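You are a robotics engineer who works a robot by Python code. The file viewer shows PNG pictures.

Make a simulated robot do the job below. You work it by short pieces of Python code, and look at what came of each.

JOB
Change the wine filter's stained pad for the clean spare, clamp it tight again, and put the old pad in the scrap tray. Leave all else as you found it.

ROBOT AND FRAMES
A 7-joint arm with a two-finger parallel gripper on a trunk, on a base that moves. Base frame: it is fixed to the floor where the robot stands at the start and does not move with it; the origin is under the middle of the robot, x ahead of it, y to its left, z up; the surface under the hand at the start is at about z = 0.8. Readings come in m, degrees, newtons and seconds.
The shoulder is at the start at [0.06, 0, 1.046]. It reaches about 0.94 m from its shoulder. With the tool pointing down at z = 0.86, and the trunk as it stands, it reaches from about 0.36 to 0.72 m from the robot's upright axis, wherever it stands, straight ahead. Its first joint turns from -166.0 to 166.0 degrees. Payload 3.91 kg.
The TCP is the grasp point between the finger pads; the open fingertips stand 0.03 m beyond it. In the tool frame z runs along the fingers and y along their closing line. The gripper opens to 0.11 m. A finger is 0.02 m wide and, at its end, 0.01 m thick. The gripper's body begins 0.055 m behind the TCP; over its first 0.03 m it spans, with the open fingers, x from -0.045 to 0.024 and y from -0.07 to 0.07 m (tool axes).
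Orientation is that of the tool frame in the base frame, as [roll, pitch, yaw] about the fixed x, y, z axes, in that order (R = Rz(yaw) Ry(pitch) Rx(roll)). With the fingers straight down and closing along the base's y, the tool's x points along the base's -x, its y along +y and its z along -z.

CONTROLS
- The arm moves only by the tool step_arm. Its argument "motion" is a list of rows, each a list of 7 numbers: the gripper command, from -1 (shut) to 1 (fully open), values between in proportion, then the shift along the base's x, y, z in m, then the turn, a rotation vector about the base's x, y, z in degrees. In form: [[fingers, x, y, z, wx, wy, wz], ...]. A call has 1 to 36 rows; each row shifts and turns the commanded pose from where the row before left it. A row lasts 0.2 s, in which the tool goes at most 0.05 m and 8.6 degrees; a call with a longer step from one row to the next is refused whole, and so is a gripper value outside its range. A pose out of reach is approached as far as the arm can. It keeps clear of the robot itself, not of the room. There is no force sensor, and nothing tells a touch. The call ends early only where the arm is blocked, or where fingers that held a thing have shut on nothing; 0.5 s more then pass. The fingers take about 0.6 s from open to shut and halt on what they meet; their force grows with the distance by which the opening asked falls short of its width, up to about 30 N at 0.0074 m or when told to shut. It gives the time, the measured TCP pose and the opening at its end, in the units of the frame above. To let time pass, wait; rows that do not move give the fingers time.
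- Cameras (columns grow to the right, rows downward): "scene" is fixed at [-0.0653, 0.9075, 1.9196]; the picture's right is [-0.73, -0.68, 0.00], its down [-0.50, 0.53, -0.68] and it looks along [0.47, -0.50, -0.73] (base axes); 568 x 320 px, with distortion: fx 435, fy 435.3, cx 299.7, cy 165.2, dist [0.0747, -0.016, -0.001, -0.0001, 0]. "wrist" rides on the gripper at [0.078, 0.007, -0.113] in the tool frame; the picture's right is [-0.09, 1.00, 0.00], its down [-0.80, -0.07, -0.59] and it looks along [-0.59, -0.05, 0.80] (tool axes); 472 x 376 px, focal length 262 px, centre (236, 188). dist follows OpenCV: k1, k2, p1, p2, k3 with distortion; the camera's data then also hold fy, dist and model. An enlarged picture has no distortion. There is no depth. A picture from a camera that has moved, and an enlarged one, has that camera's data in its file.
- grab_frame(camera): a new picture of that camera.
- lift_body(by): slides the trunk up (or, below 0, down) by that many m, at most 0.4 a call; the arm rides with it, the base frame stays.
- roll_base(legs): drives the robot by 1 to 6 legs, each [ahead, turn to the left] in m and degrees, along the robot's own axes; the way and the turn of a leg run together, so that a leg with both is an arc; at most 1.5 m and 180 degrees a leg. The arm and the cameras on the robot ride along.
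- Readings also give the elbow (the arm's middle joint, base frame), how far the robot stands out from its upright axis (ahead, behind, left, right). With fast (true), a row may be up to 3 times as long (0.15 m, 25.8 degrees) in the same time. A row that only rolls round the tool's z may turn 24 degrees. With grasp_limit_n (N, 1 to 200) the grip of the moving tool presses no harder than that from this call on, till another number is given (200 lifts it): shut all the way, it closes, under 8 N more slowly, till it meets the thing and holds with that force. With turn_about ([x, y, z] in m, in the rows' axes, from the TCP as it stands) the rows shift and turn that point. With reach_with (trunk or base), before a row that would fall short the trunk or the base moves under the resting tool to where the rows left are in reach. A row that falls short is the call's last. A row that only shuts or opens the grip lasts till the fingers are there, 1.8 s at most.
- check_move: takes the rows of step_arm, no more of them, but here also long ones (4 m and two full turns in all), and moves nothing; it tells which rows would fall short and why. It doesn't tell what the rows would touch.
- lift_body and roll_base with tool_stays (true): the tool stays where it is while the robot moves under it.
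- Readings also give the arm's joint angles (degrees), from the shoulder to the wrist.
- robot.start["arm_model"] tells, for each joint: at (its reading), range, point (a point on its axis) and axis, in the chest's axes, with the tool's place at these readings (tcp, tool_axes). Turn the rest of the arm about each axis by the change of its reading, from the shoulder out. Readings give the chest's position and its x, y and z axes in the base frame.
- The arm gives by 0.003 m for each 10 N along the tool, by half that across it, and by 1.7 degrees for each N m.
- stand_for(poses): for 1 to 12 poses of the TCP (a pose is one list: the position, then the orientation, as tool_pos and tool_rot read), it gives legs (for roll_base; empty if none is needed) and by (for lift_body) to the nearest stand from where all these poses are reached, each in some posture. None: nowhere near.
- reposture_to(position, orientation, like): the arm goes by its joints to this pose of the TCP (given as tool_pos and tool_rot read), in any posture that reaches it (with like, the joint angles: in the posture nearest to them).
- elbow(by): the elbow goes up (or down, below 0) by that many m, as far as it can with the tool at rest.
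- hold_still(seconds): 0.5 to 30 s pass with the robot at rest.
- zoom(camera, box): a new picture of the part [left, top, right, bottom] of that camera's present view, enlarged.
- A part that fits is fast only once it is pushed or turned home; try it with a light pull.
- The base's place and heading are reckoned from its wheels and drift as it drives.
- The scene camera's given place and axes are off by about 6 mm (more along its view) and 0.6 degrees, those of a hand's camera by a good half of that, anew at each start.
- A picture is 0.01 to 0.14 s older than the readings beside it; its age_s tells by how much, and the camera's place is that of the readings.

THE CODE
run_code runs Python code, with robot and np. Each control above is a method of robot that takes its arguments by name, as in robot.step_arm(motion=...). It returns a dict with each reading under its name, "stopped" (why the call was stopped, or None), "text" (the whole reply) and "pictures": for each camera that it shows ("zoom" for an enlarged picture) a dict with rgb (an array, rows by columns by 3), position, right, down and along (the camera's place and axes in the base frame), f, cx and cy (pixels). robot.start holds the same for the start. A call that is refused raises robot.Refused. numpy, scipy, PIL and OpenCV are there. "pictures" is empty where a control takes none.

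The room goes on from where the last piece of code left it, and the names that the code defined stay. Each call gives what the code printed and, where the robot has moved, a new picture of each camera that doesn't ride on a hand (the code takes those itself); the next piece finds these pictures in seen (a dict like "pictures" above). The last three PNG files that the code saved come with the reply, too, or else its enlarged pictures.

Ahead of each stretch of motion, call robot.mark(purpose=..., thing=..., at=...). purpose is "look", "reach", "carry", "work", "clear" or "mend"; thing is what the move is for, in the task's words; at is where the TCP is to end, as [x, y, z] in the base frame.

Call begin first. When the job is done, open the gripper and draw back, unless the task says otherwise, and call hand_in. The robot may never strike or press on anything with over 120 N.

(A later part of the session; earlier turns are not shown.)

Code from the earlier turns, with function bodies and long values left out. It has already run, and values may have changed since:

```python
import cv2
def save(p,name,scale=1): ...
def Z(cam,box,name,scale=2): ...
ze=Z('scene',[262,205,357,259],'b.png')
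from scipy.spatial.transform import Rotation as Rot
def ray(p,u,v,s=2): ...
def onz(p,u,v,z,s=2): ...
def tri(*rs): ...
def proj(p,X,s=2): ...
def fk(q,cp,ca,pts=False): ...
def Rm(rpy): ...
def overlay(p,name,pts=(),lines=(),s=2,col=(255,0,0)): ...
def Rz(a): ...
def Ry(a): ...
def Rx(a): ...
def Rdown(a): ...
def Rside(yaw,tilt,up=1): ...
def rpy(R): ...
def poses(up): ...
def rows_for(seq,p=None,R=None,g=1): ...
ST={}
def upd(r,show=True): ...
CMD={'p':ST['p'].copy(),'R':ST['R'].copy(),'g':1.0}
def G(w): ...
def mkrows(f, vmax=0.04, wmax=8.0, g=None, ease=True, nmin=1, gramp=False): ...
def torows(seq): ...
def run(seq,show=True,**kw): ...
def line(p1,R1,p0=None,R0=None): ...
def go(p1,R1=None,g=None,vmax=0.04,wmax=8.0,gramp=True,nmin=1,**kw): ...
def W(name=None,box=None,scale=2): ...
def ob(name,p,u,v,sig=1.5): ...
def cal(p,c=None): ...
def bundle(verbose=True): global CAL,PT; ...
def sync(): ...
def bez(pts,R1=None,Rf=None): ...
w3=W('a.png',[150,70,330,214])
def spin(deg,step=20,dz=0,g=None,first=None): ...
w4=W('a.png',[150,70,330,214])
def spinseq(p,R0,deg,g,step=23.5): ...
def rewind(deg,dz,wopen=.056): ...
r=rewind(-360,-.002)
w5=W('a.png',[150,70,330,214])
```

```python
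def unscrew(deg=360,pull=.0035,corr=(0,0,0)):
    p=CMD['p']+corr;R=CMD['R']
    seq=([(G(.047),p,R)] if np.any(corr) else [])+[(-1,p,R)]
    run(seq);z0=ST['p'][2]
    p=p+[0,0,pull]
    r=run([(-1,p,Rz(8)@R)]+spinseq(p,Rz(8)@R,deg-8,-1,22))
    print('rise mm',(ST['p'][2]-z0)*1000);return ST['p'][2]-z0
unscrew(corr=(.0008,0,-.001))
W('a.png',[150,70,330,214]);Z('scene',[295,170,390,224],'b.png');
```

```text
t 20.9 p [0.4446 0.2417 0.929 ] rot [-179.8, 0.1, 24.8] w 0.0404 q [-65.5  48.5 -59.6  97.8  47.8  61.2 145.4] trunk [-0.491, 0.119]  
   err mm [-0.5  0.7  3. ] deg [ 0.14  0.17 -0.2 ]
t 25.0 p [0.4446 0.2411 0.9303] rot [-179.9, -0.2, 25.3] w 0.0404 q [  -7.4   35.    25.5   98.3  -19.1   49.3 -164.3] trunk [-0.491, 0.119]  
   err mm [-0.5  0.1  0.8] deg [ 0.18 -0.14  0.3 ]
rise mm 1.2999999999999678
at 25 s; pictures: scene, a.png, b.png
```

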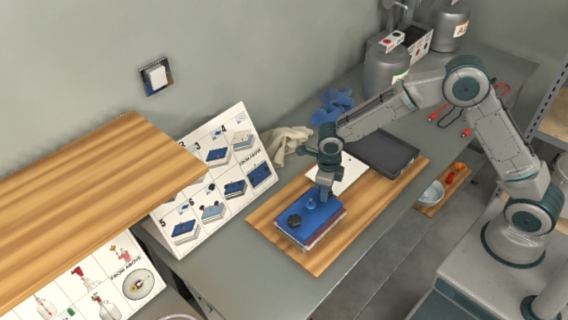

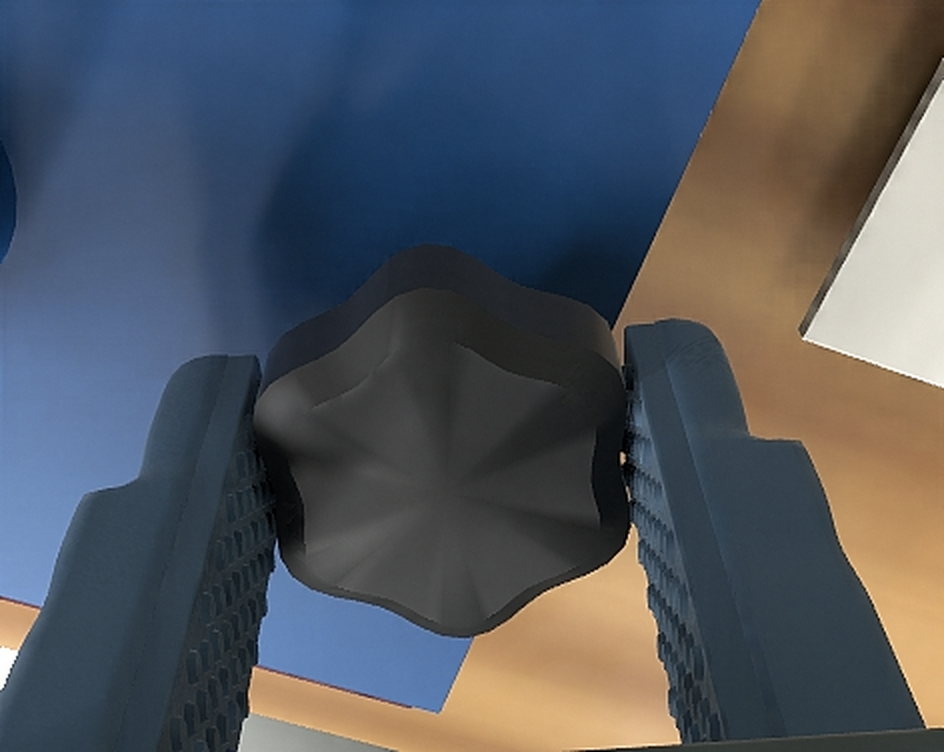

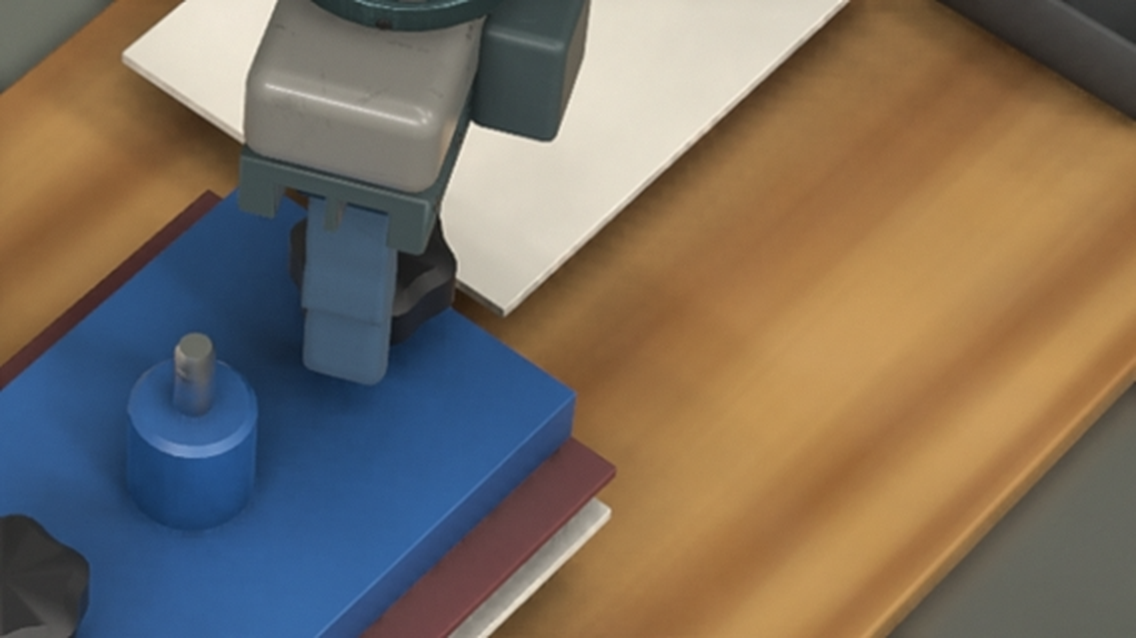

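```python
totR=685
for i in range(3):
    rewind(-360,-.0026)
    d=unscrew();totR+=360
    if d>.002 or d<.0006 or abs(ST['w']-.0405)>.001: break
print(totR)
W('a.png',[150,70,330,214]);Z('scene',[295,170,390,224],'b.png');
```

```text
t 29.2 p [0.4455 0.241  0.9276] rot [180.0, 0.3, 25.0] w 0.0557 q [-65.7  49.2 -60.3  97.7  48.4  61.5 144.7] trunk [-0.491, 0.119]  
   err mm [0.4 0.  0.7] deg [-0.13  0.27  0.  ]
t 29.7 p [0.4447 0.2423 0.9258] rot [-179.9, 0.2, 25.1] w 0.0407 q [-65.7  49.  -60.1  97.9  48.5  61.3 144.6] trunk [-0.491, 0.119]  
   err mm [-0.4  1.3 -1.1] deg [0.01 0.22 0.1 ]
t 33.7 p [0.4443 0.2418 0.9291] rot [-179.9, 0.0, 25.0] w 0.0407 q [  -8.4   34.9   24.2   98.1  -18.1   49.2 -164.9] trunk [-0.491, 0.119]  
   err mm [-0.8  0.8 -1.3] deg [0.09 0.04 0.  ]
rise mm 3.3000000000000806
1045
at 34 s; pictures: scene, a.png, b.png
```

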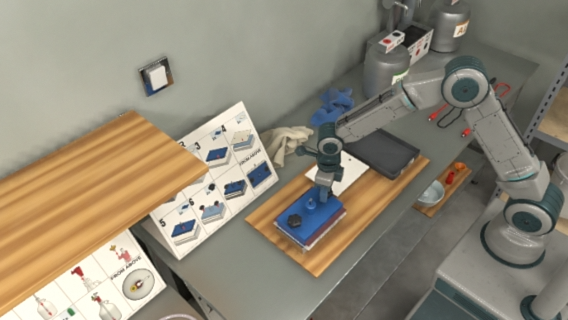

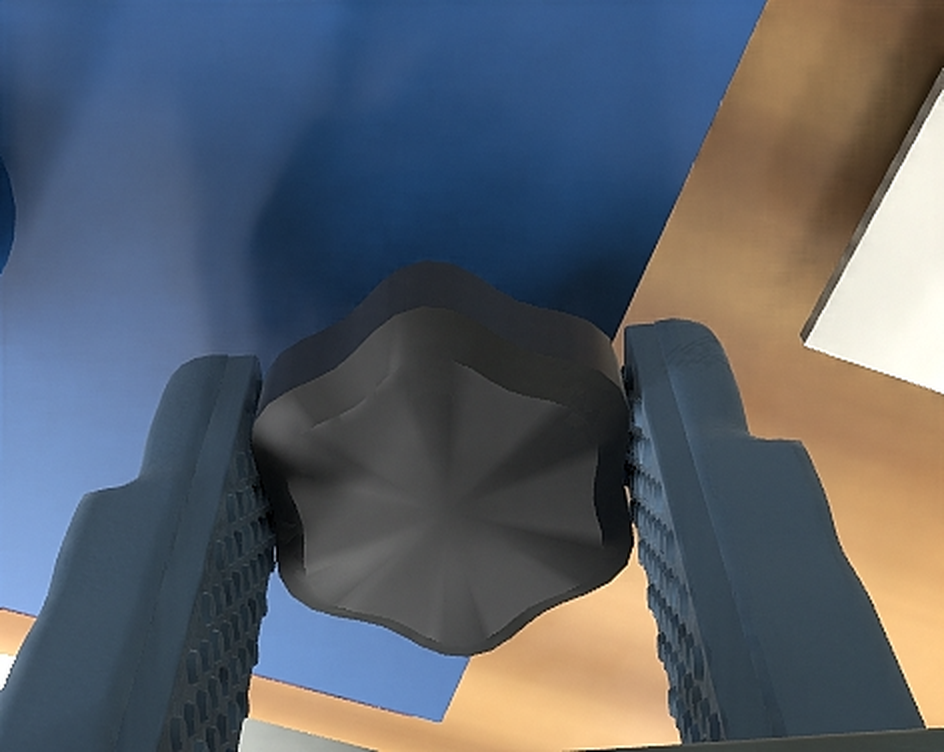

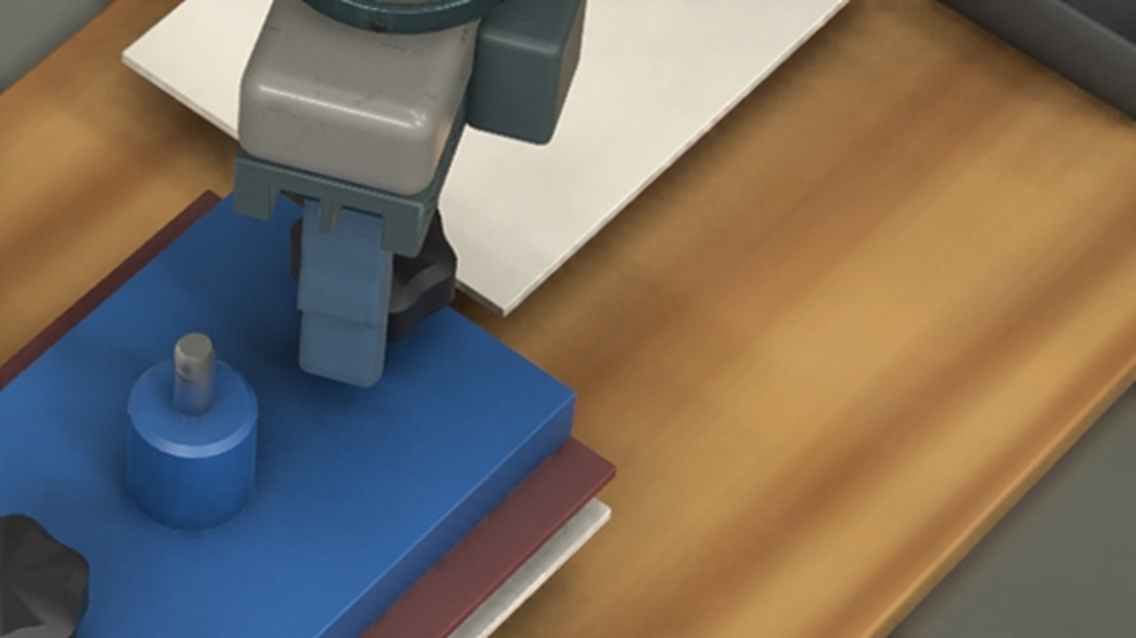

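```python
KR_free=(ST['p'].copy(),ST['R'].copy())
robot.mark(purpose='carry',thing="filter's right clamp knob",at=[.575,.245,.845])
r=go(CMD['p']+[0,0,.005],vmax=.003)
if ST['p'][2]-KR_free[0][2]>.003:
    r=go(CMD['p']+[0,0,.025],vmax=.015)
w6=W('a.png',[150,70,330,214]);z6=Z('scene',[295,170,390,224],'b.png');
```

```text
t 34.7 p [0.4458 0.2418 0.9295] rot [-180.0, 0.1, 25.0] w 0.0407 q [  -8.5   34.9   24.1   97.9  -18.2   49.5 -164.8] trunk [-0.491, 0.119]  
   err mm [ 0.7  0.8 -5.9] deg [-0.04  0.09  0.  ]
at 35 s; pictures: scene, a.png, b.png
```

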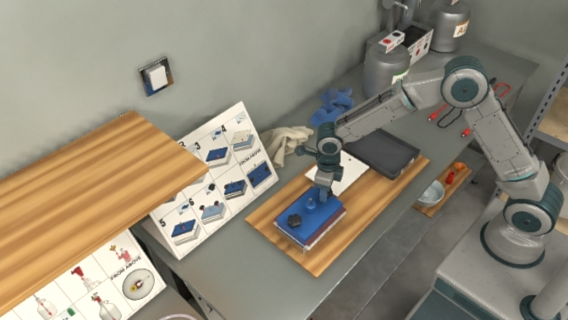

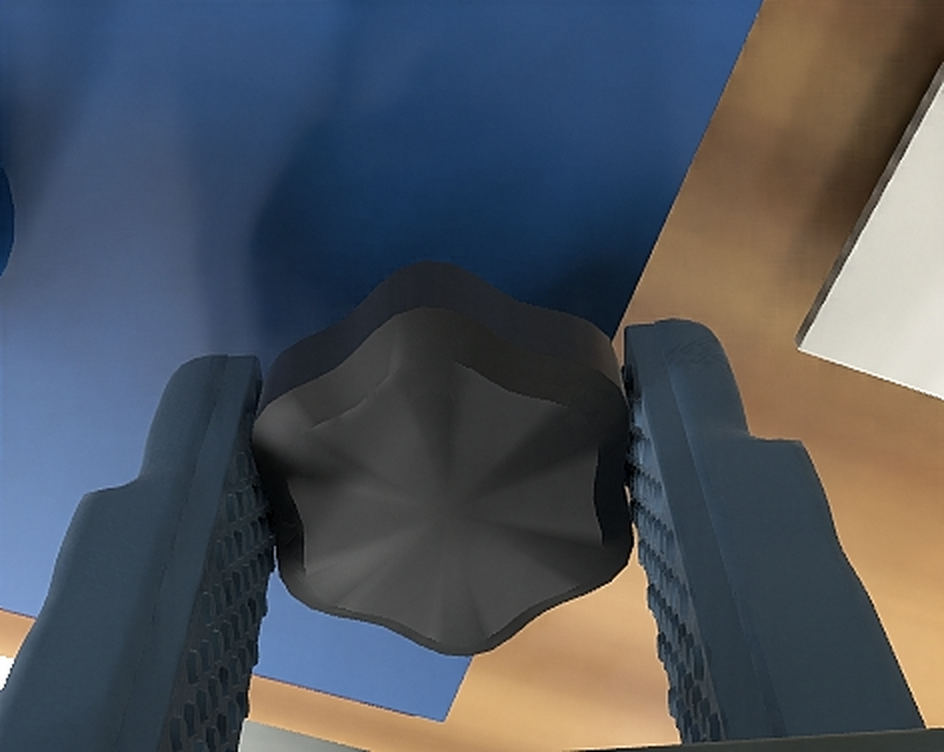

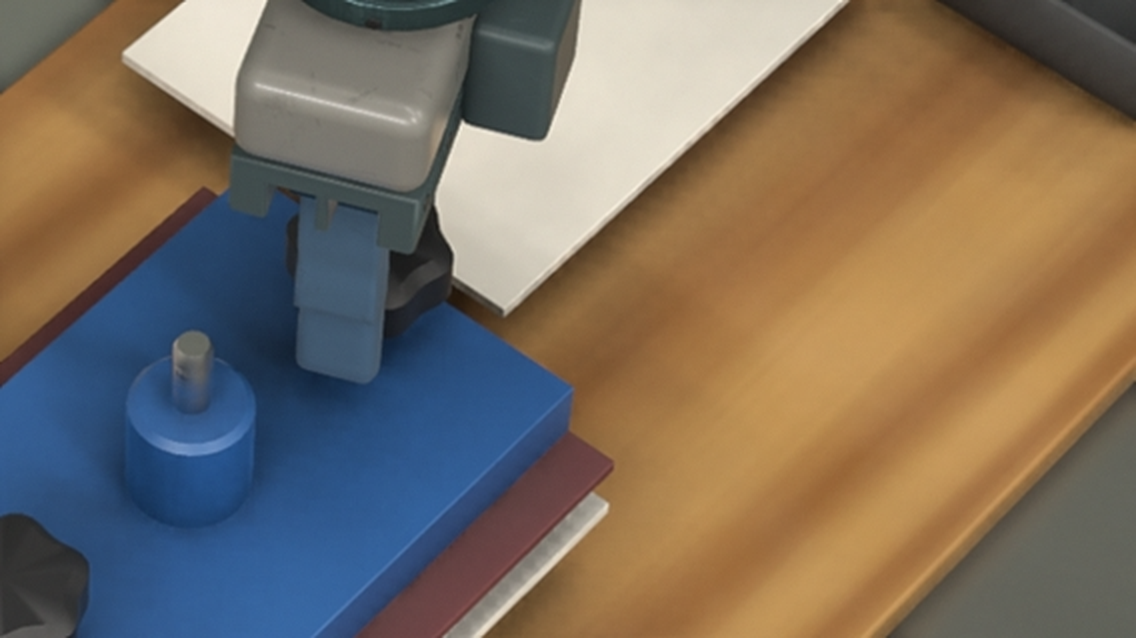

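```python
robot.mark(purpose='work',thing="filter's right clamp knob",at=[.445,.2415,.930])
p=CMD['p']+[0,0,-.004];R=CMD['R'];p2=p+[0,0,-.0015];g=G(.056)
r=run([(-1,p,R),(g,p2,R),(g,p2,R)]+spinseq(p2,R,-360,g))
w7=W('a.png',[150,70,330,214]);z7=Z('scene',[295,170,390,224],'b.png');
print(w7['position']-ST['p'],w6['position']-w6['tp'])
```

```text
t 39.2 p [0.4448 0.2423 0.9305] rot [179.9, 0.0, 24.6] w 0.0557 q [-65.3  47.5 -58.7  98.   46.2  60.4 146.6] trunk [-0.491, 0.119]  
   err mm [-0.3  1.3  0.6] deg [-0.09 -0.04 -0.4 ]
[0.0728 0.026  0.1137] [0.0741 0.0268 0.1118]
at 39 s; pictures: scene, a.png, b.png
```

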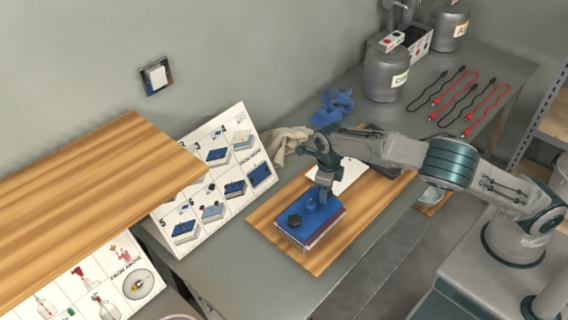

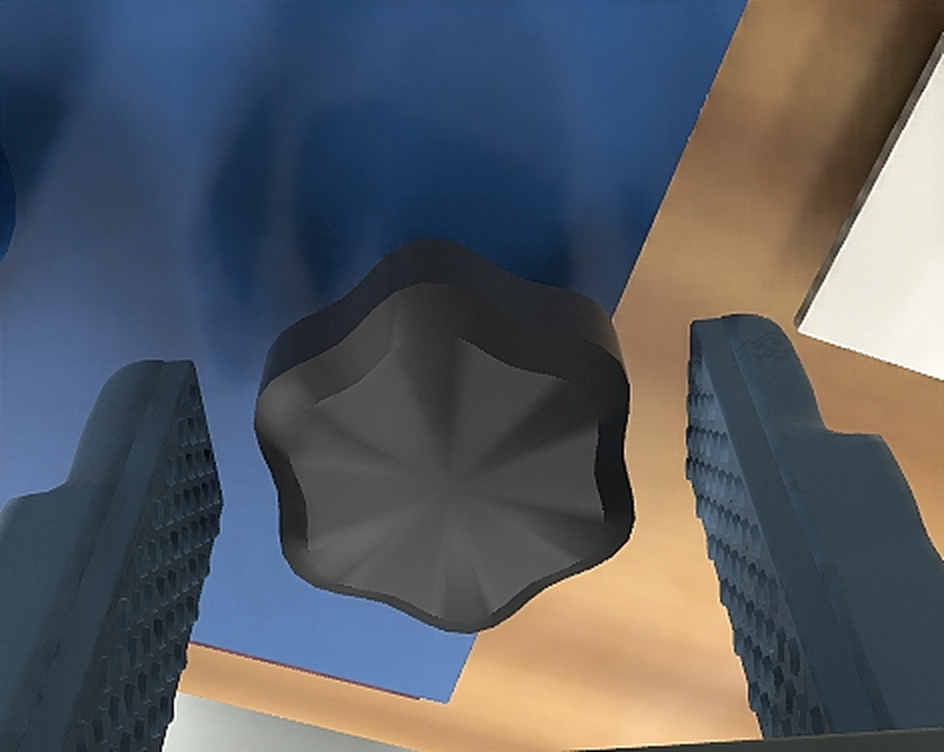

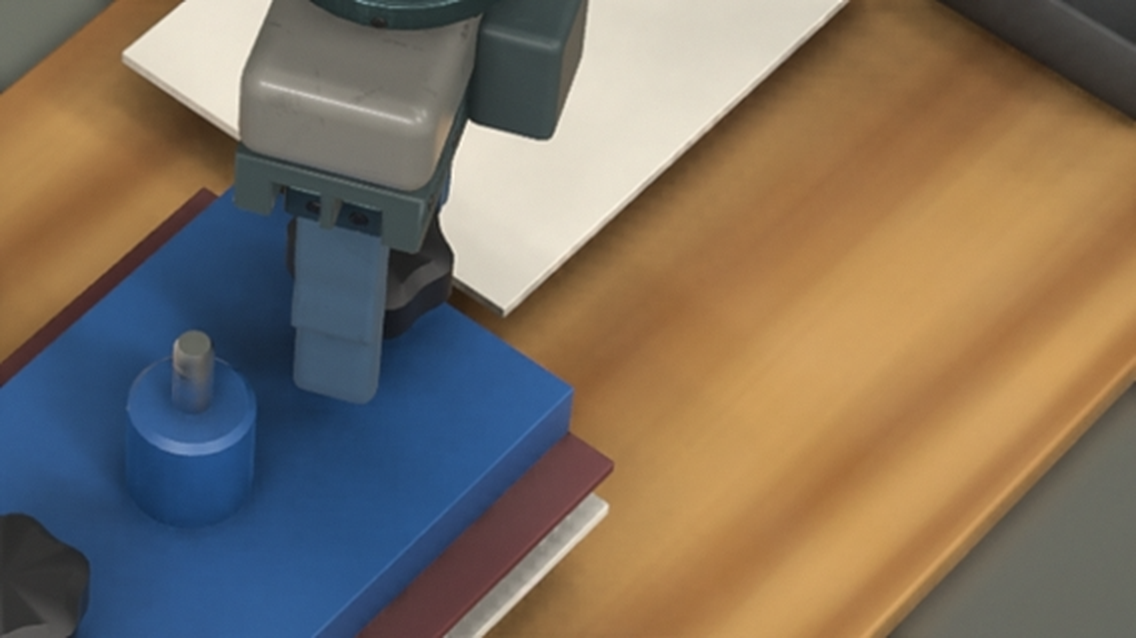

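```python
for n in ['wa','w1','w1a','w2','w2a','w3','w4','w4f','w5','w6','w7']:
    p=globals()[n];A=np.array([p['right'],p['down'],p['along']]).T
    print(n,p['tR'].T@(p['position']-p['tp'])*1000,rpy(p['tR'].T@A).round(2),p['position'])
for i in range(3):
    p=W();print(p['position'],p['along'])
```

```text
wa [  78.249     6.5768 -112.7777] [-36.42   0.05  95.09] [ 0.3946 -0.0968  1.2311]
w1 [  78.7286    7.0303 -113.7403] [-36.24  -0.09  94.98] [0.3802 0.2591 1.1489]
w1a [  78.7286    7.0303 -113.7403] [-36.24  -0.09  94.98] [0.3802 0.2591 1.1489]
w2 [  78.9582    6.4479 -113.4654] [-36.43   0.11  95.08] [0.5032 0.2961 1.0849]
w2a [  78.9582    6.4479 -113.4654] [-36.43   0.11  95.08] [0.5032 0.2961 1.0849]
w3 [  79.8752    8.3971 -112.7183] [-36.58  -0.12  95.08] [0.4891 0.3047 1.0392]
w4 [  78.094     6.3    -112.7281] [-36.44  -0.1   95.09] [0.5221 0.2353 1.0418]
w4f [  78.094     6.3    -112.7281] [-36.44  -0.1   95.09] [0.5221 0.2353 1.0418]
w5 [  79.4282    7.1892 -112.1615] [-36.44  -0.06  95.01] [0.518  0.2683 1.0418]
w6 [  78.2883    7.027  -111.9368] [-36.28  -0.    94.91] [0.5199 0.2686 1.0413]
w7 [  77.0157    6.8635 -113.6882] [-36.43   0.17  95.07] [0.5176 0.2683 1.0442]
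[0.5176 0.2683 1.0442] [-0.5583 -0.2021 -0.8047]
[0.5176 0.2683 1.0442] [-0.5583 -0.2021 -0.8047]
[0.5176 0.2683 1.0442] [-0.5583 -0.2021 -0.8047]
at 39 s; pictures: none, as the robot has not moved
```

```python
CO=np.array([.0785,.0069,-.1129]);CR=Rm([-36.41,0,95.05])
def viatool(p):
    q=dict(p);q['position']=p['tp']+p['tR']@CO;q['right'],q['down'],q['along']=(p['tR']@CR).T;return q
for p,uv in ((w5,(800,335)),(w6,(798,349)),(w7,(798,330)),(w4,(853,180)),(w3,(649,494))):
    print(proj(cal(p),PT['s_nearL'])-uv,proj(cal(viatool(p)),PT['s_nearL'])-uv)
def campose(p=None):
    p=robot.grab_frame(camera='wrist')['pictures']['wrist'] if p is None else p
    A=np.array([p['right'],p['down'],p['along']]).T;R=Rot.from_matrix(A@CR.T).as_matrix()
    return p['position']-R@CO,R
def unscrew(deg=360,pull=.0035,corr=(0,0,0)):
    p=CMD['p']+corr;R=CMD['R']
    seq=([(G(.047),p,R)] if np.any(corr) else [])+[(-1,p,R)]
    run(seq);z0=ST['p'][2];c0=campose()[0]
    p=p+[0,0,pull]
    r=run([(-1,p,Rz(8)@R)]+spinseq(p,Rz(8)@R,deg-8,-1,22));c1=campose()[0]
    print('rise mm',(ST['p'][2]-z0)*1000,'by cam',c0,c1,(c1-c0)*1000);return (c1-c0)[2]
unscrew();totR+=360
w8=W('a.png',[150,70,330,214]);z8=Z('scene',[295,170,390,224],'b.png')
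def shift(a,b,box,m=10):
    l,t,r_,bt=[x//2 for x in box]
    A=cv2.resize(a['rgb'][t:bt,l:r_],None,fx=8,fy=8,interpolation=cv2.INTER_CUBIC);B=cv2.resize(b['rgb'][t-m:bt+m,l-m:r_+m],None,fx=8,fy=8,interpolation=cv2.INTER_CUBIC)
    res=cv2.matchTemplate(B,A,cv2.TM_CCOEFF_NORMED);_,v,_,loc=cv2.minMaxLoc(res)
    return (np.array(loc)/8-m)*2,round(v,2)
print('knob',shift(z7,z8,(400,275,456,342)),'plate',shift(z7,z8,(520,360,630,530)))
```

```text
[3.0555 2.6145] [ 3.3141 -4.2844]
[-0.0055 -0.7165] [ 1.1786 -6.0359]
[ 1.5213 -6.7596] [5.619  4.6189]
[ 3.5173 -5.2478] [-4.0282 -1.7459]
[ 0.6261 -0.0252] [ 6.232  -3.9246]
t 40.2 p [0.4445 0.2416 0.9312] rot [179.8, 0.1, 24.8] w 0.0402 q [-65.6  48.  -59.5  97.8  47.   60.9 145.9] trunk [-0.491, 0.119]  
   err mm [-0.6  0.6  1.3] deg [-0.22  0.01 -0.2 ]
t 44.2 p [0.4447 0.2397 0.9323] rot [179.9, 0.2, 24.9] w 0.0402 q [  -7.8   35.    25.2   97.8  -19.1   50.1 -163.8] trunk [-0.491, 0.119]  
   err mm [-0.4 -1.3 -1.1] deg [-0.18  0.14 -0.1 ]
rise mm 1.0999999999999899 by cam [0.445  0.2406 0.9309] [0.4457 0.2421 0.9324] [0.7878 1.4824 1.544 ]
knob (array([ 0., -1.]), 0.97) plate (array([1.  , 0.75]), 1.0)
at 44 s; pictures: scene, a.png, b.png
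```

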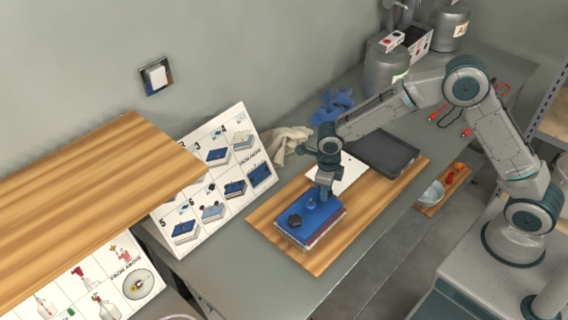

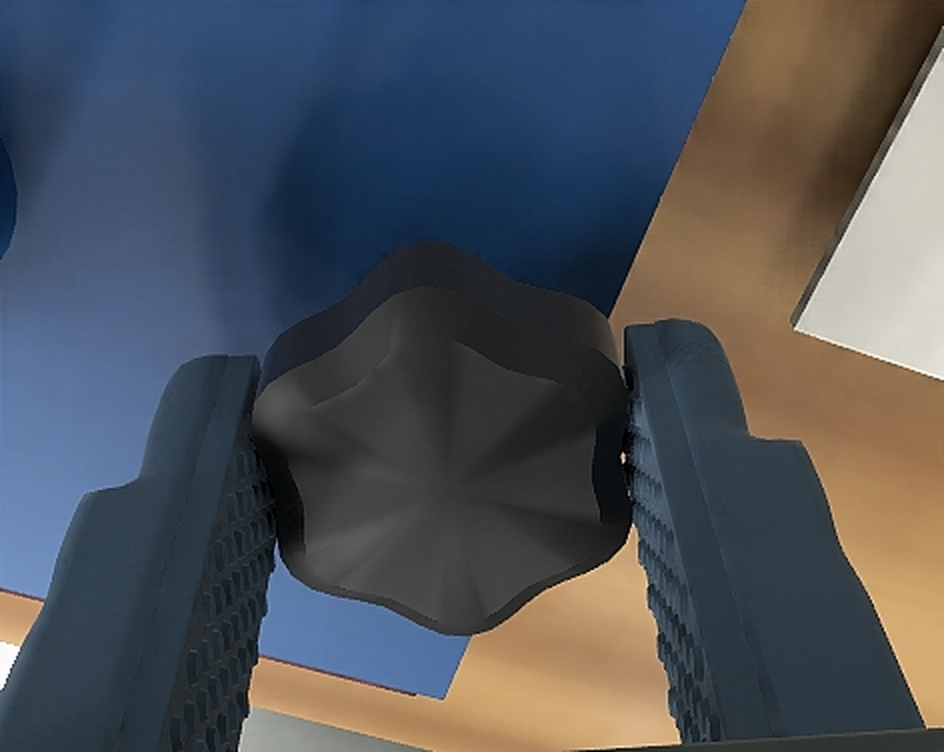

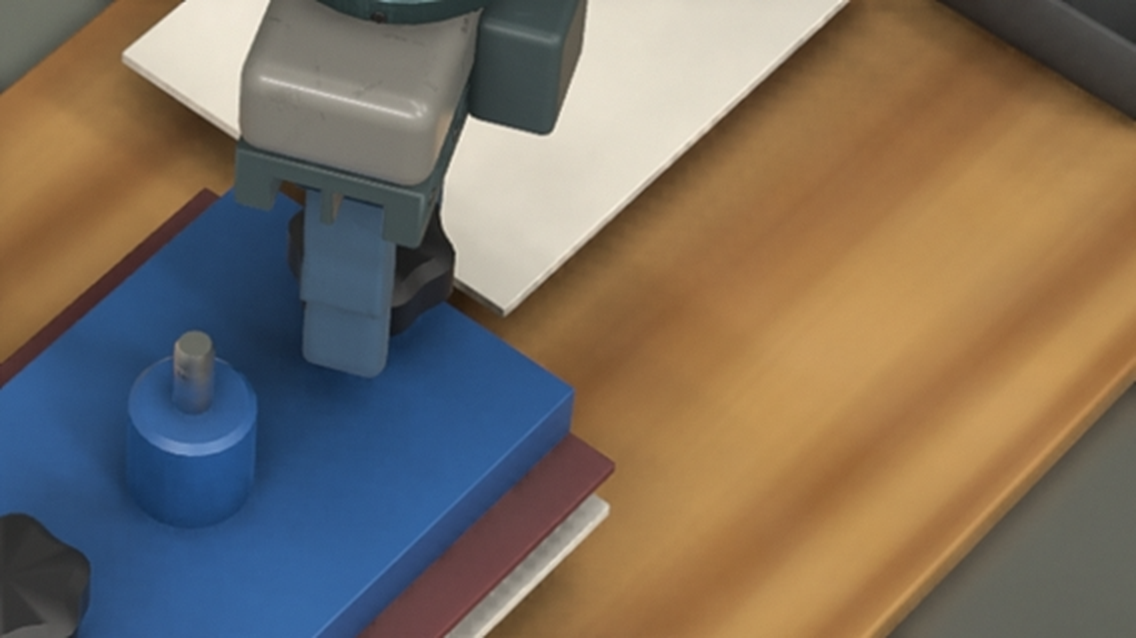

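```python
def here():
    c,Rc=campose();return (c+ST['p'])/2,Rot.from_matrix([Rc,ST['R']]).mean().as_matrix()
def SZ(box): return robot.zoom(camera='scene',box=box)['pictures']['zoom']
def unscrew(box,tb,deg=360,pull=.0038,corr=(0,0,0)):
    p=CMD['p']+corr;R=CMD['R']
    seq=([(G(.047),p,R)] if np.any(corr) else [])+[(-1,p,R)]
    run(seq,False);c0=here()[0];a=SZ(box)
    p=p+[0,0,pull]
    r=run([(-1,p,Rz(8)@R)]+spinseq(p,Rz(8)@R,deg-8,-1,22),False);c1=here()[0];b=SZ(box)
    sh=shift(a,b,tb)
    print('w',ST['w'],c0,c1,'d',(c1-c0)*1000,'tip px',sh,'cmd',CMD['p']);return ((c1-c0)[2]*1000+2*(-sh[0][1]/2.5))/3
BR=[295,170,390,224]
for i in range(3):
    p=CMD['p']+[0,0,-.0027];R=CMD['R'];g=G(.056)
    run([(g,p,R),(g,p,R)]+spinseq(p,R,-360,g),False)
    d=unscrew(BR,(296,290,392,386));totR+=360;print(totR,d)
    if d>2.2 or d<.4 or abs(ST['w']-.0405)>.001: break
W('a.png',[150,70,330,214]);Z('scene',BR,'b.png');
```

```text
w 0.0406 [0.4459 0.2413 0.9338] [0.4452 0.2419 0.9368] d [-0.6764  0.636   3.0199] tip px (array([ 0.75, -9.5 ]), 0.99) cmd [0.4451 0.241  0.9345]
1765 3.5399505641023357
at 53 s; pictures: scene, a.png, b.png
```

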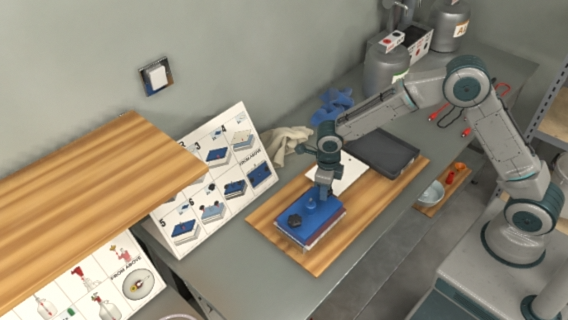

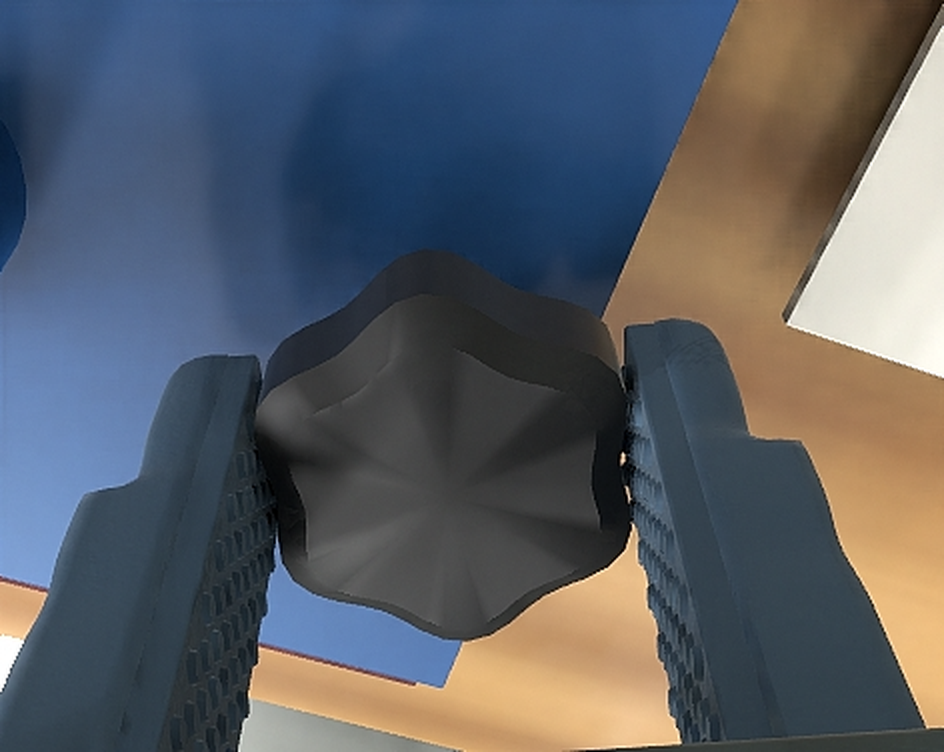

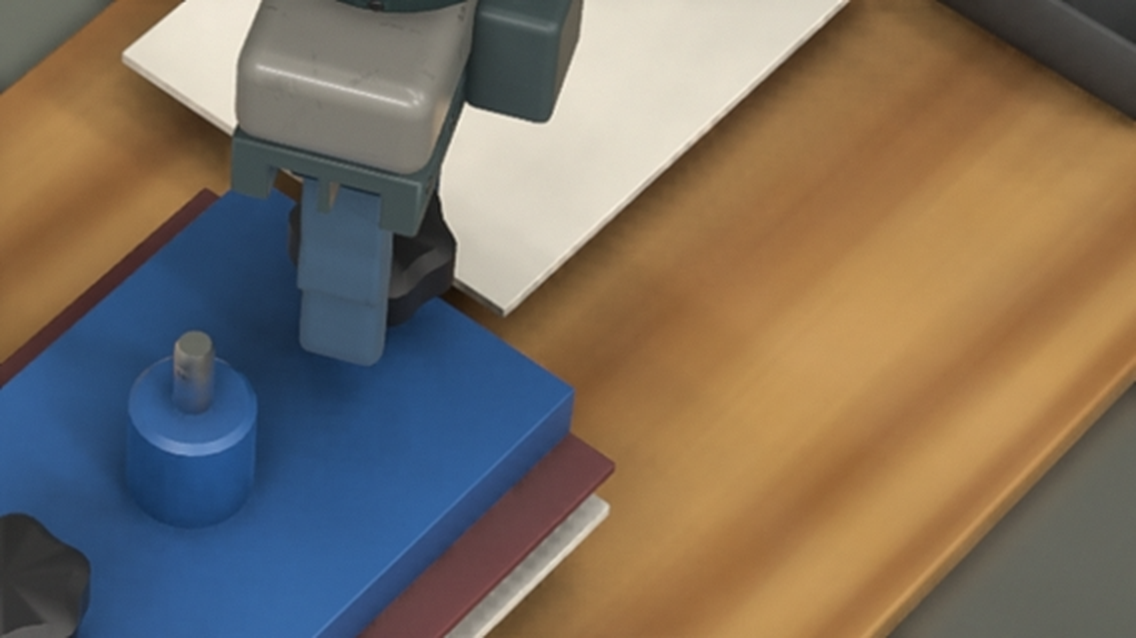

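```python
def onx(p,u,v,x):
    o,d=ray(p,u,v);return o+d*(x-o[0])/d[0]
c=cal(ze)
print('base bottom/top',onx(c,491,583,.3872),onx(c,490,517,.3872),'plate',onx(c,512,407,.3873),onx(c,512,447,.3873),onx(c,512,455,.3873),onx(c,512,490,.3873),'pads',onx(c,557,485,.372),onx(c,557,492,.372),onx(c,556,527,.372),onx(c,556,535,.372))
KR_free=here()
robot.mark(purpose='carry',thing="filter's right clamp knob",at=[.572,.245,.85])
def path(wps,vmax=.035,wmax=8,g=None,gramp=True,smooth=.25):
    # wps: list of (p,R); rounded polyline
    pts=[(CMD['p'].copy(),CMD['R'].copy())]+[(np.array(p,float),R) for p,R in wps]
    n=len(pts)-1
    D=[b[0]-a[0] for a,b in zip(pts,pts[1:])];V=[Rot.from_matrix(b[1]@a[1].T).as_rotvec() for a,b in zip(pts,pts[1:])]
    def sp(x,h):
        if h<=0: return max(x,0)
        return 0 if x<-h else (x if x>h else (x+h)**2/(4*h))
    def f(s):
        t=s*n;p=pts[0][0].copy();R=pts[0][1]
        for i in range(n):
            u=sp(t-i,smooth if i>0 else 0)-sp(t-i-1,smooth if i<n-1 else 0)
            p=p+D[i]*u;R=Rot.from_rotvec(V[i]*u).as_matrix()@R
        return p,R
    return mkrows(f,vmax,wmax,g,gramp=gramp)
seq=path([(CMD['p']+[0,0,.03],CMD['R']),([.56,.245,.95],Rdown(125)),([.572,.245,.872],Rdown(90))],vmax=.02)
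r=run(seq)
w9=W('a.png');z9=Z('scene',[262,160,357,214],'b.png')
```

```text
base bottom/top [0.3872 0.4034 0.8157] [0.3872 0.4043 0.8467] plate [0.3873 0.3971 0.8865] [0.3873 0.3968 0.8689] [0.3873 0.3967 0.8653] [0.3873 0.3964 0.8496] pads [0.372  0.3975 0.8695] [0.372  0.3974 0.8664] [0.372  0.3973 0.8508] [0.372  0.3972 0.8471]
t 56.8 p [0.5711 0.2448 0.8747] rot [179.7, -0.2, -90.0] w 0.0406 q [-22.4  54.   -1.7  67.    1.5  58.  -69.4] trunk [-0.491, 0.119]  
   err mm [-0.9 -0.2  2.7] deg [-0.2  0.3 -0. ]
at 57 s; pictures: scene, a.png, b.png
```

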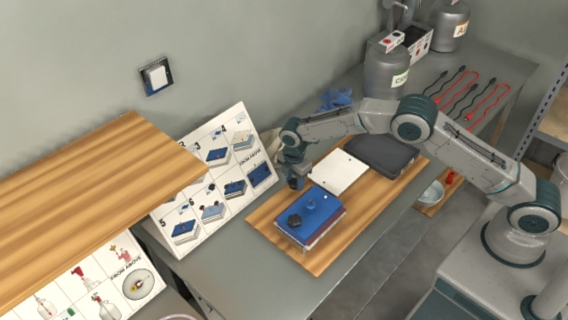

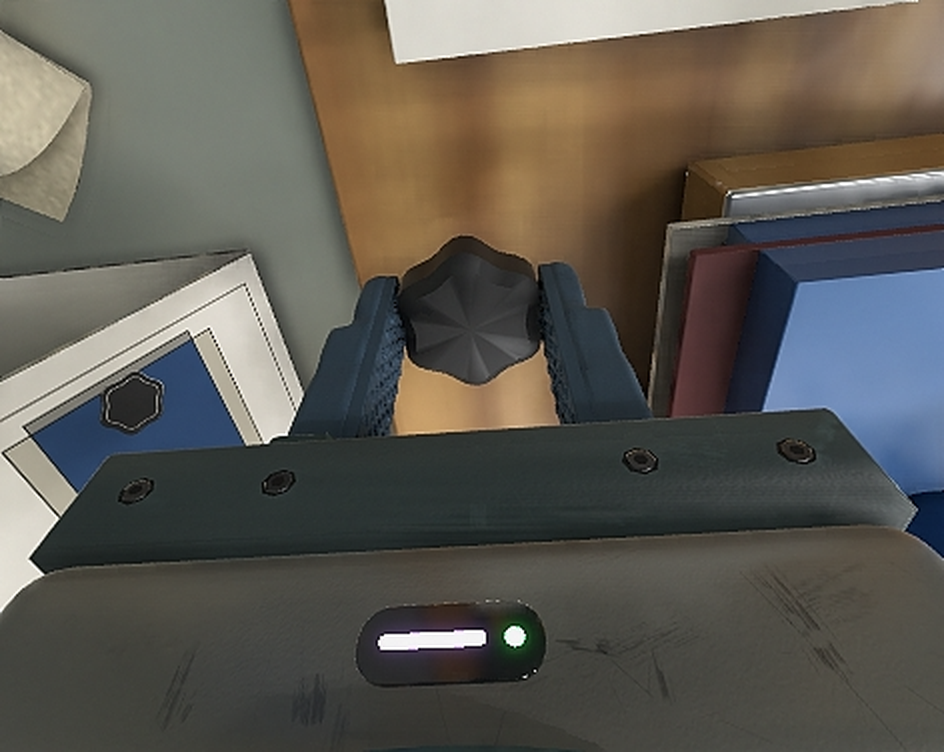

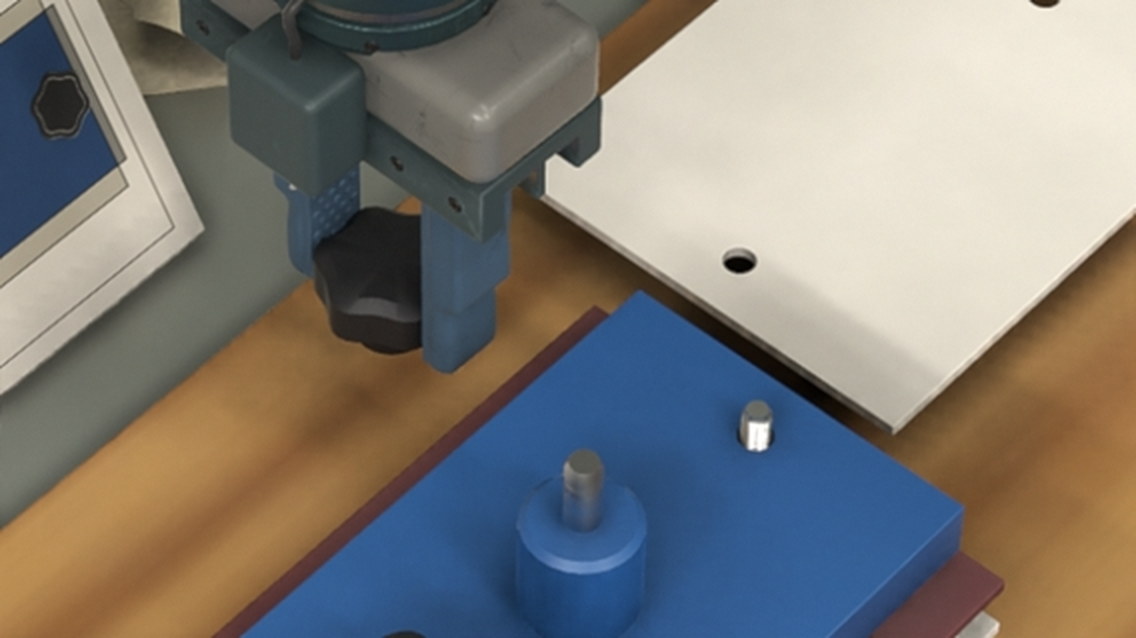

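```python
print(here()[0])
r=go([.572,.245,.8485],vmax=.009)
print(here()[0])
z10=Z('scene',[262,160,357,214],'b.png');print(shift(z9,z10,(420,300,500,376),m=40))
```

```text
[0.5722 0.2456 0.8737]
t 57.8 p [0.5705 0.2442 0.8527] rot [179.8, -0.2, -89.9] w 0.0406 q [-22.3  55.6  -1.5  67.6   1.3  55.7 -69.4] trunk [-0.491, 0.119]  
   err mm [-1.5 -0.8  4.2] deg [-0.2  0.2  0.1]
[0.5703 0.2449 0.8523]
(array([ 3.5, 49. ]), 0.54)
at 58 s; pictures: scene, b.png
```

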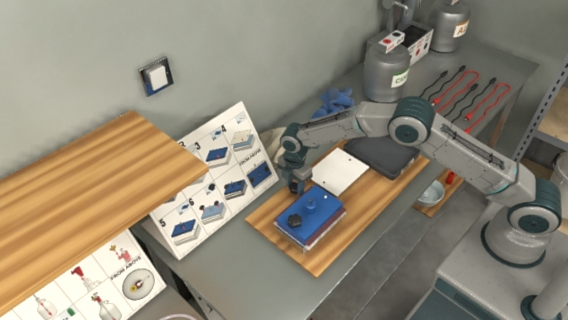

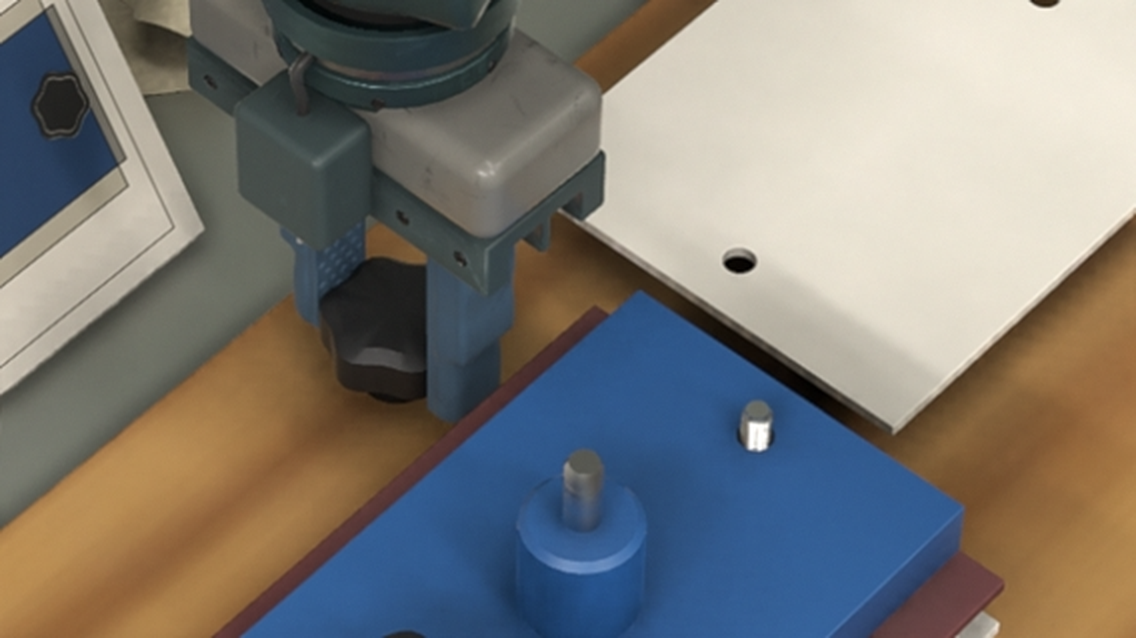

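```python
PARK_R=here()
c=cal(ze);k=onz(c,392,170,.915);print(k)
an=[]
for q in [(410,101),(478,150),(460,222),(375,247),(305,196),(325,124)]:
    d=onz(c,*q,.912)-k;an.append(np.degrees(np.arctan2(d[1],d[0])));print(np.hypot(*d[:2]).round(4),an[-1].round(1))
aL=np.degrees(np.angle(np.mean(np.exp(6j*np.radians(an)))))/6;print(aL)
aL=(aL+180)%60-180; print(aL)
BIAS=np.array([-.0003,.0005,.002])
robot.mark(purpose='clear',thing="filter's right clamp knob",at=[.572,.245,.92])
g=G(.058)
run([(g,CMD['p']+[0,0,.0015],CMD['R']),(g,CMD['p']+[0,0,.0015],CMD['R'])])
wpR=W('c.png',[150,70,330,214])
robot.mark(purpose='reach',thing="filter's left clamp knob",at=[.4425,.3815,.927])
seq=path([([.572,.245,.91],Rdown(90)),([.54,.28,.995],Rdown(10)),([.47,.36,1.0],Rdown(-90)),(np.array([.4425,.3815,.965])-BIAS,Rdown(aL))],vmax=.03,wmax=8.5)
print(len(seq))
r=run(seq)
w10=W('a.png');z11=Z('scene',[262,160,357,214],'b.png')
```

```text
[0.4414 0.3816 0.915 ]
0.0232 -57.2
0.0223 -115.2
0.0209 -175.3
0.0207 122.3
0.0216 58.1
0.0228 -0.8
1.9850254864465482
-178.01497451355345
t 58.3 p [0.572  0.245  0.8518] rot [179.7, -0.3, -89.9] w 0.0574 q [-22.3  55.6  -1.6  67.5   1.3  55.9 -69.4] trunk [-0.491, 0.119]  
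   err mm [0.  0.  1.8] deg [-0.3  0.3  0.1]
35
t 66.6 p [0.4431 0.3815 0.967 ] rot [179.6, 0.2, 7.1] w 0.0574 q [ -75.    84.1 -103.6   77.5   87.3  103.3  169.5] trunk [-0.491, 0.119]  
   err mm [0.3 0.5 4. ] deg [-0.41  0.17  5.12]
at 67 s; pictures: scene, c.png, a.png, b.png
```

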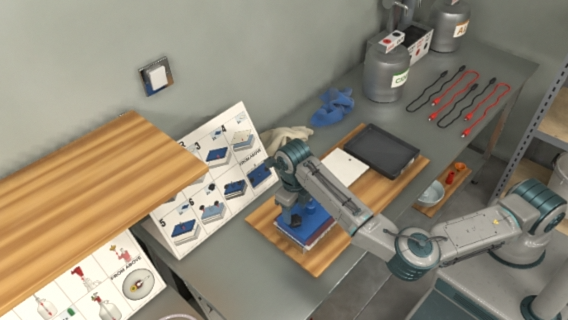

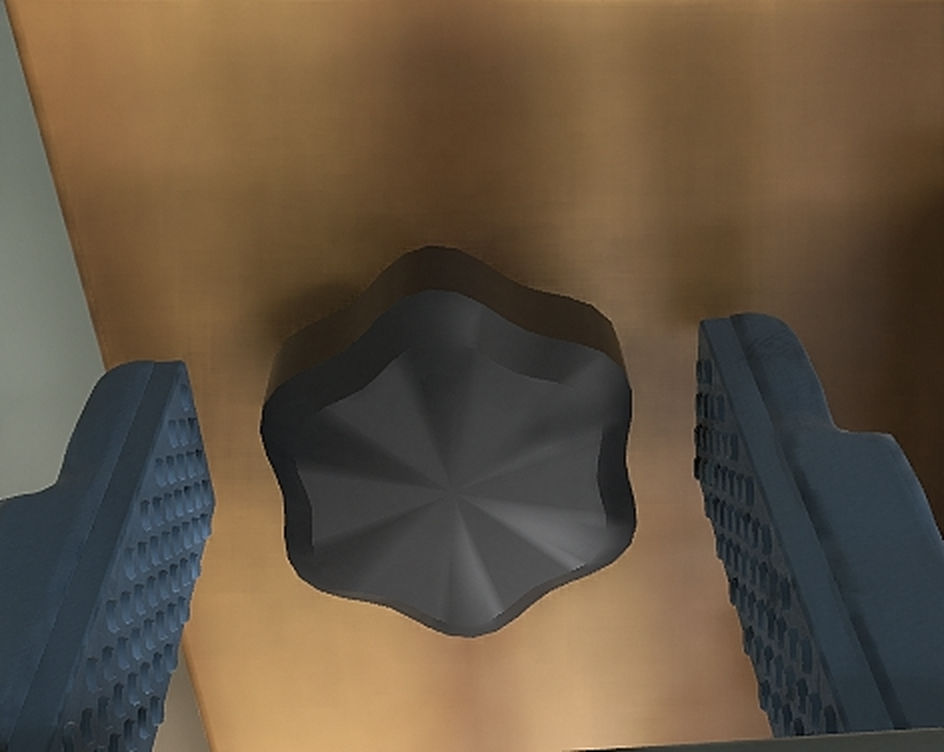

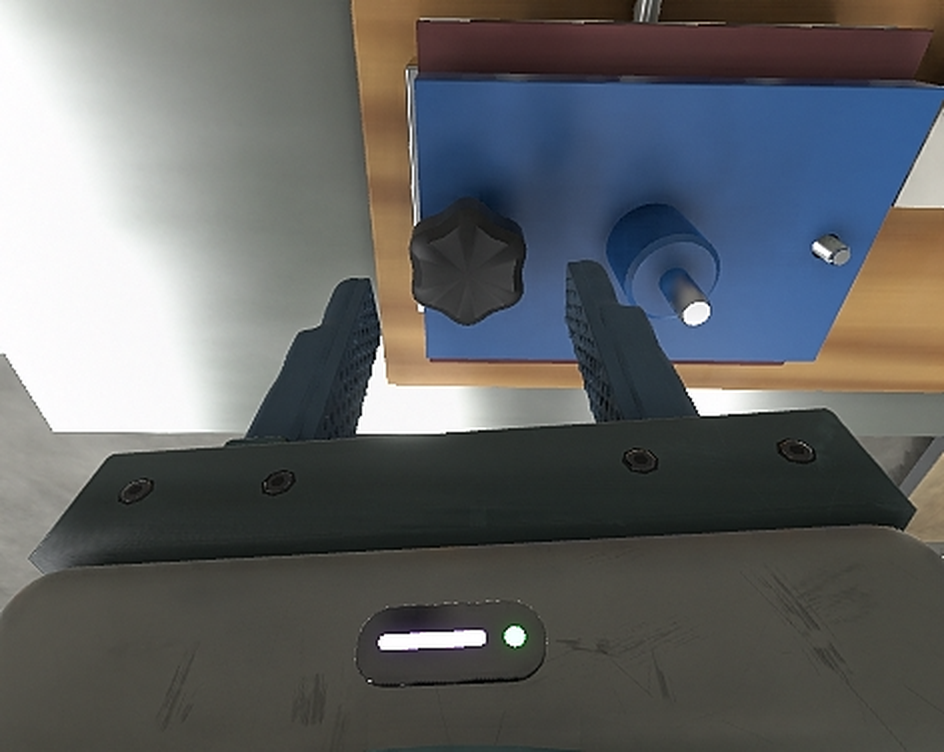

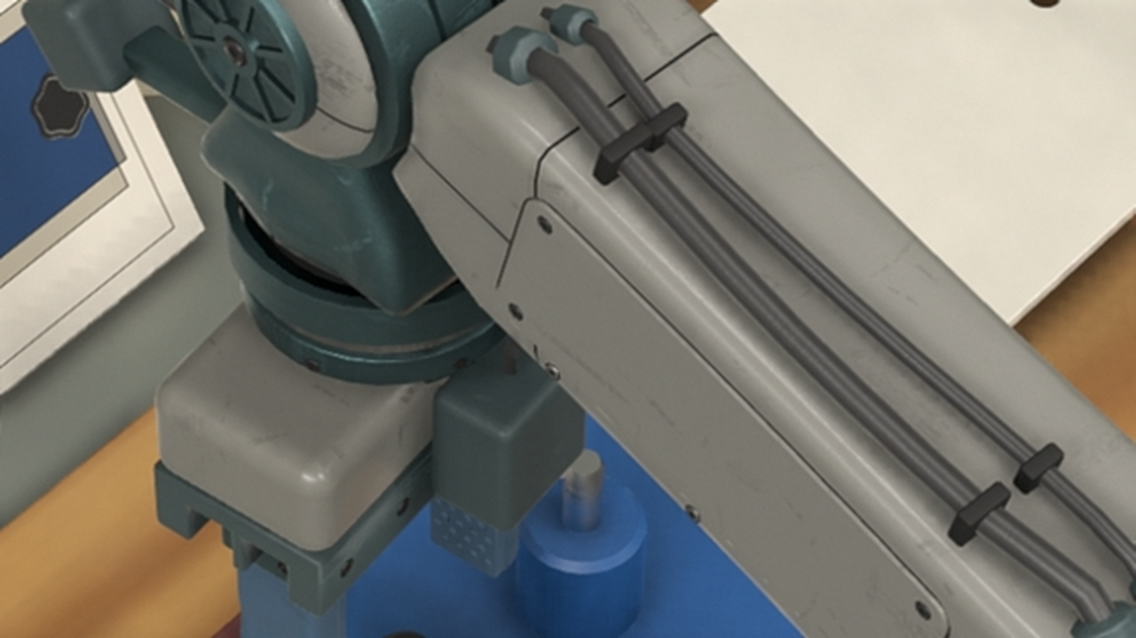

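```python
print(ST['r']['text'])
w10a=W('a.png',[180,75,310,190]);w10b=W('b.png',[295,85,445,205]);w10c=W('c.png',[190,0,472,100])
```

```text
clock: 66.6
tool_pos: [0.4431, 0.3815, 0.967]
tool_rot: [179.6, 0.2, 7.1]
gripper_width: 0.0574
joint angles: [-75.0, 84.1, -103.6, 77.5, 87.3, 103.3, 169.5]
elbow: [0.0762, 0.3526, 1.0914]
out of reach, approached as far as the arm can: row 35 (row 35: joint 7 at its end (1 is at the shoulder); short by 0.002 m and 4.0 degrees)
joints allow a turn about the tool's z of: [0.0, -340.0]
trunk travel left (down, up): [-0.491, 0.119]
robot x, y, heading: [-0.1152, -0.0042, 0.1]
stands out: [0.663, 0.249, 0.448, 0.258]
chest position: [-0.0913, 0.009, 1.0501]
chest axes: [[0.9997, 0.0002, -0.0238], [-0.0004, 1.0, -0.0086], [0.0238, 0.0086, 0.9997]]
at 67 s; pictures: a.png, b.png, c.png
```

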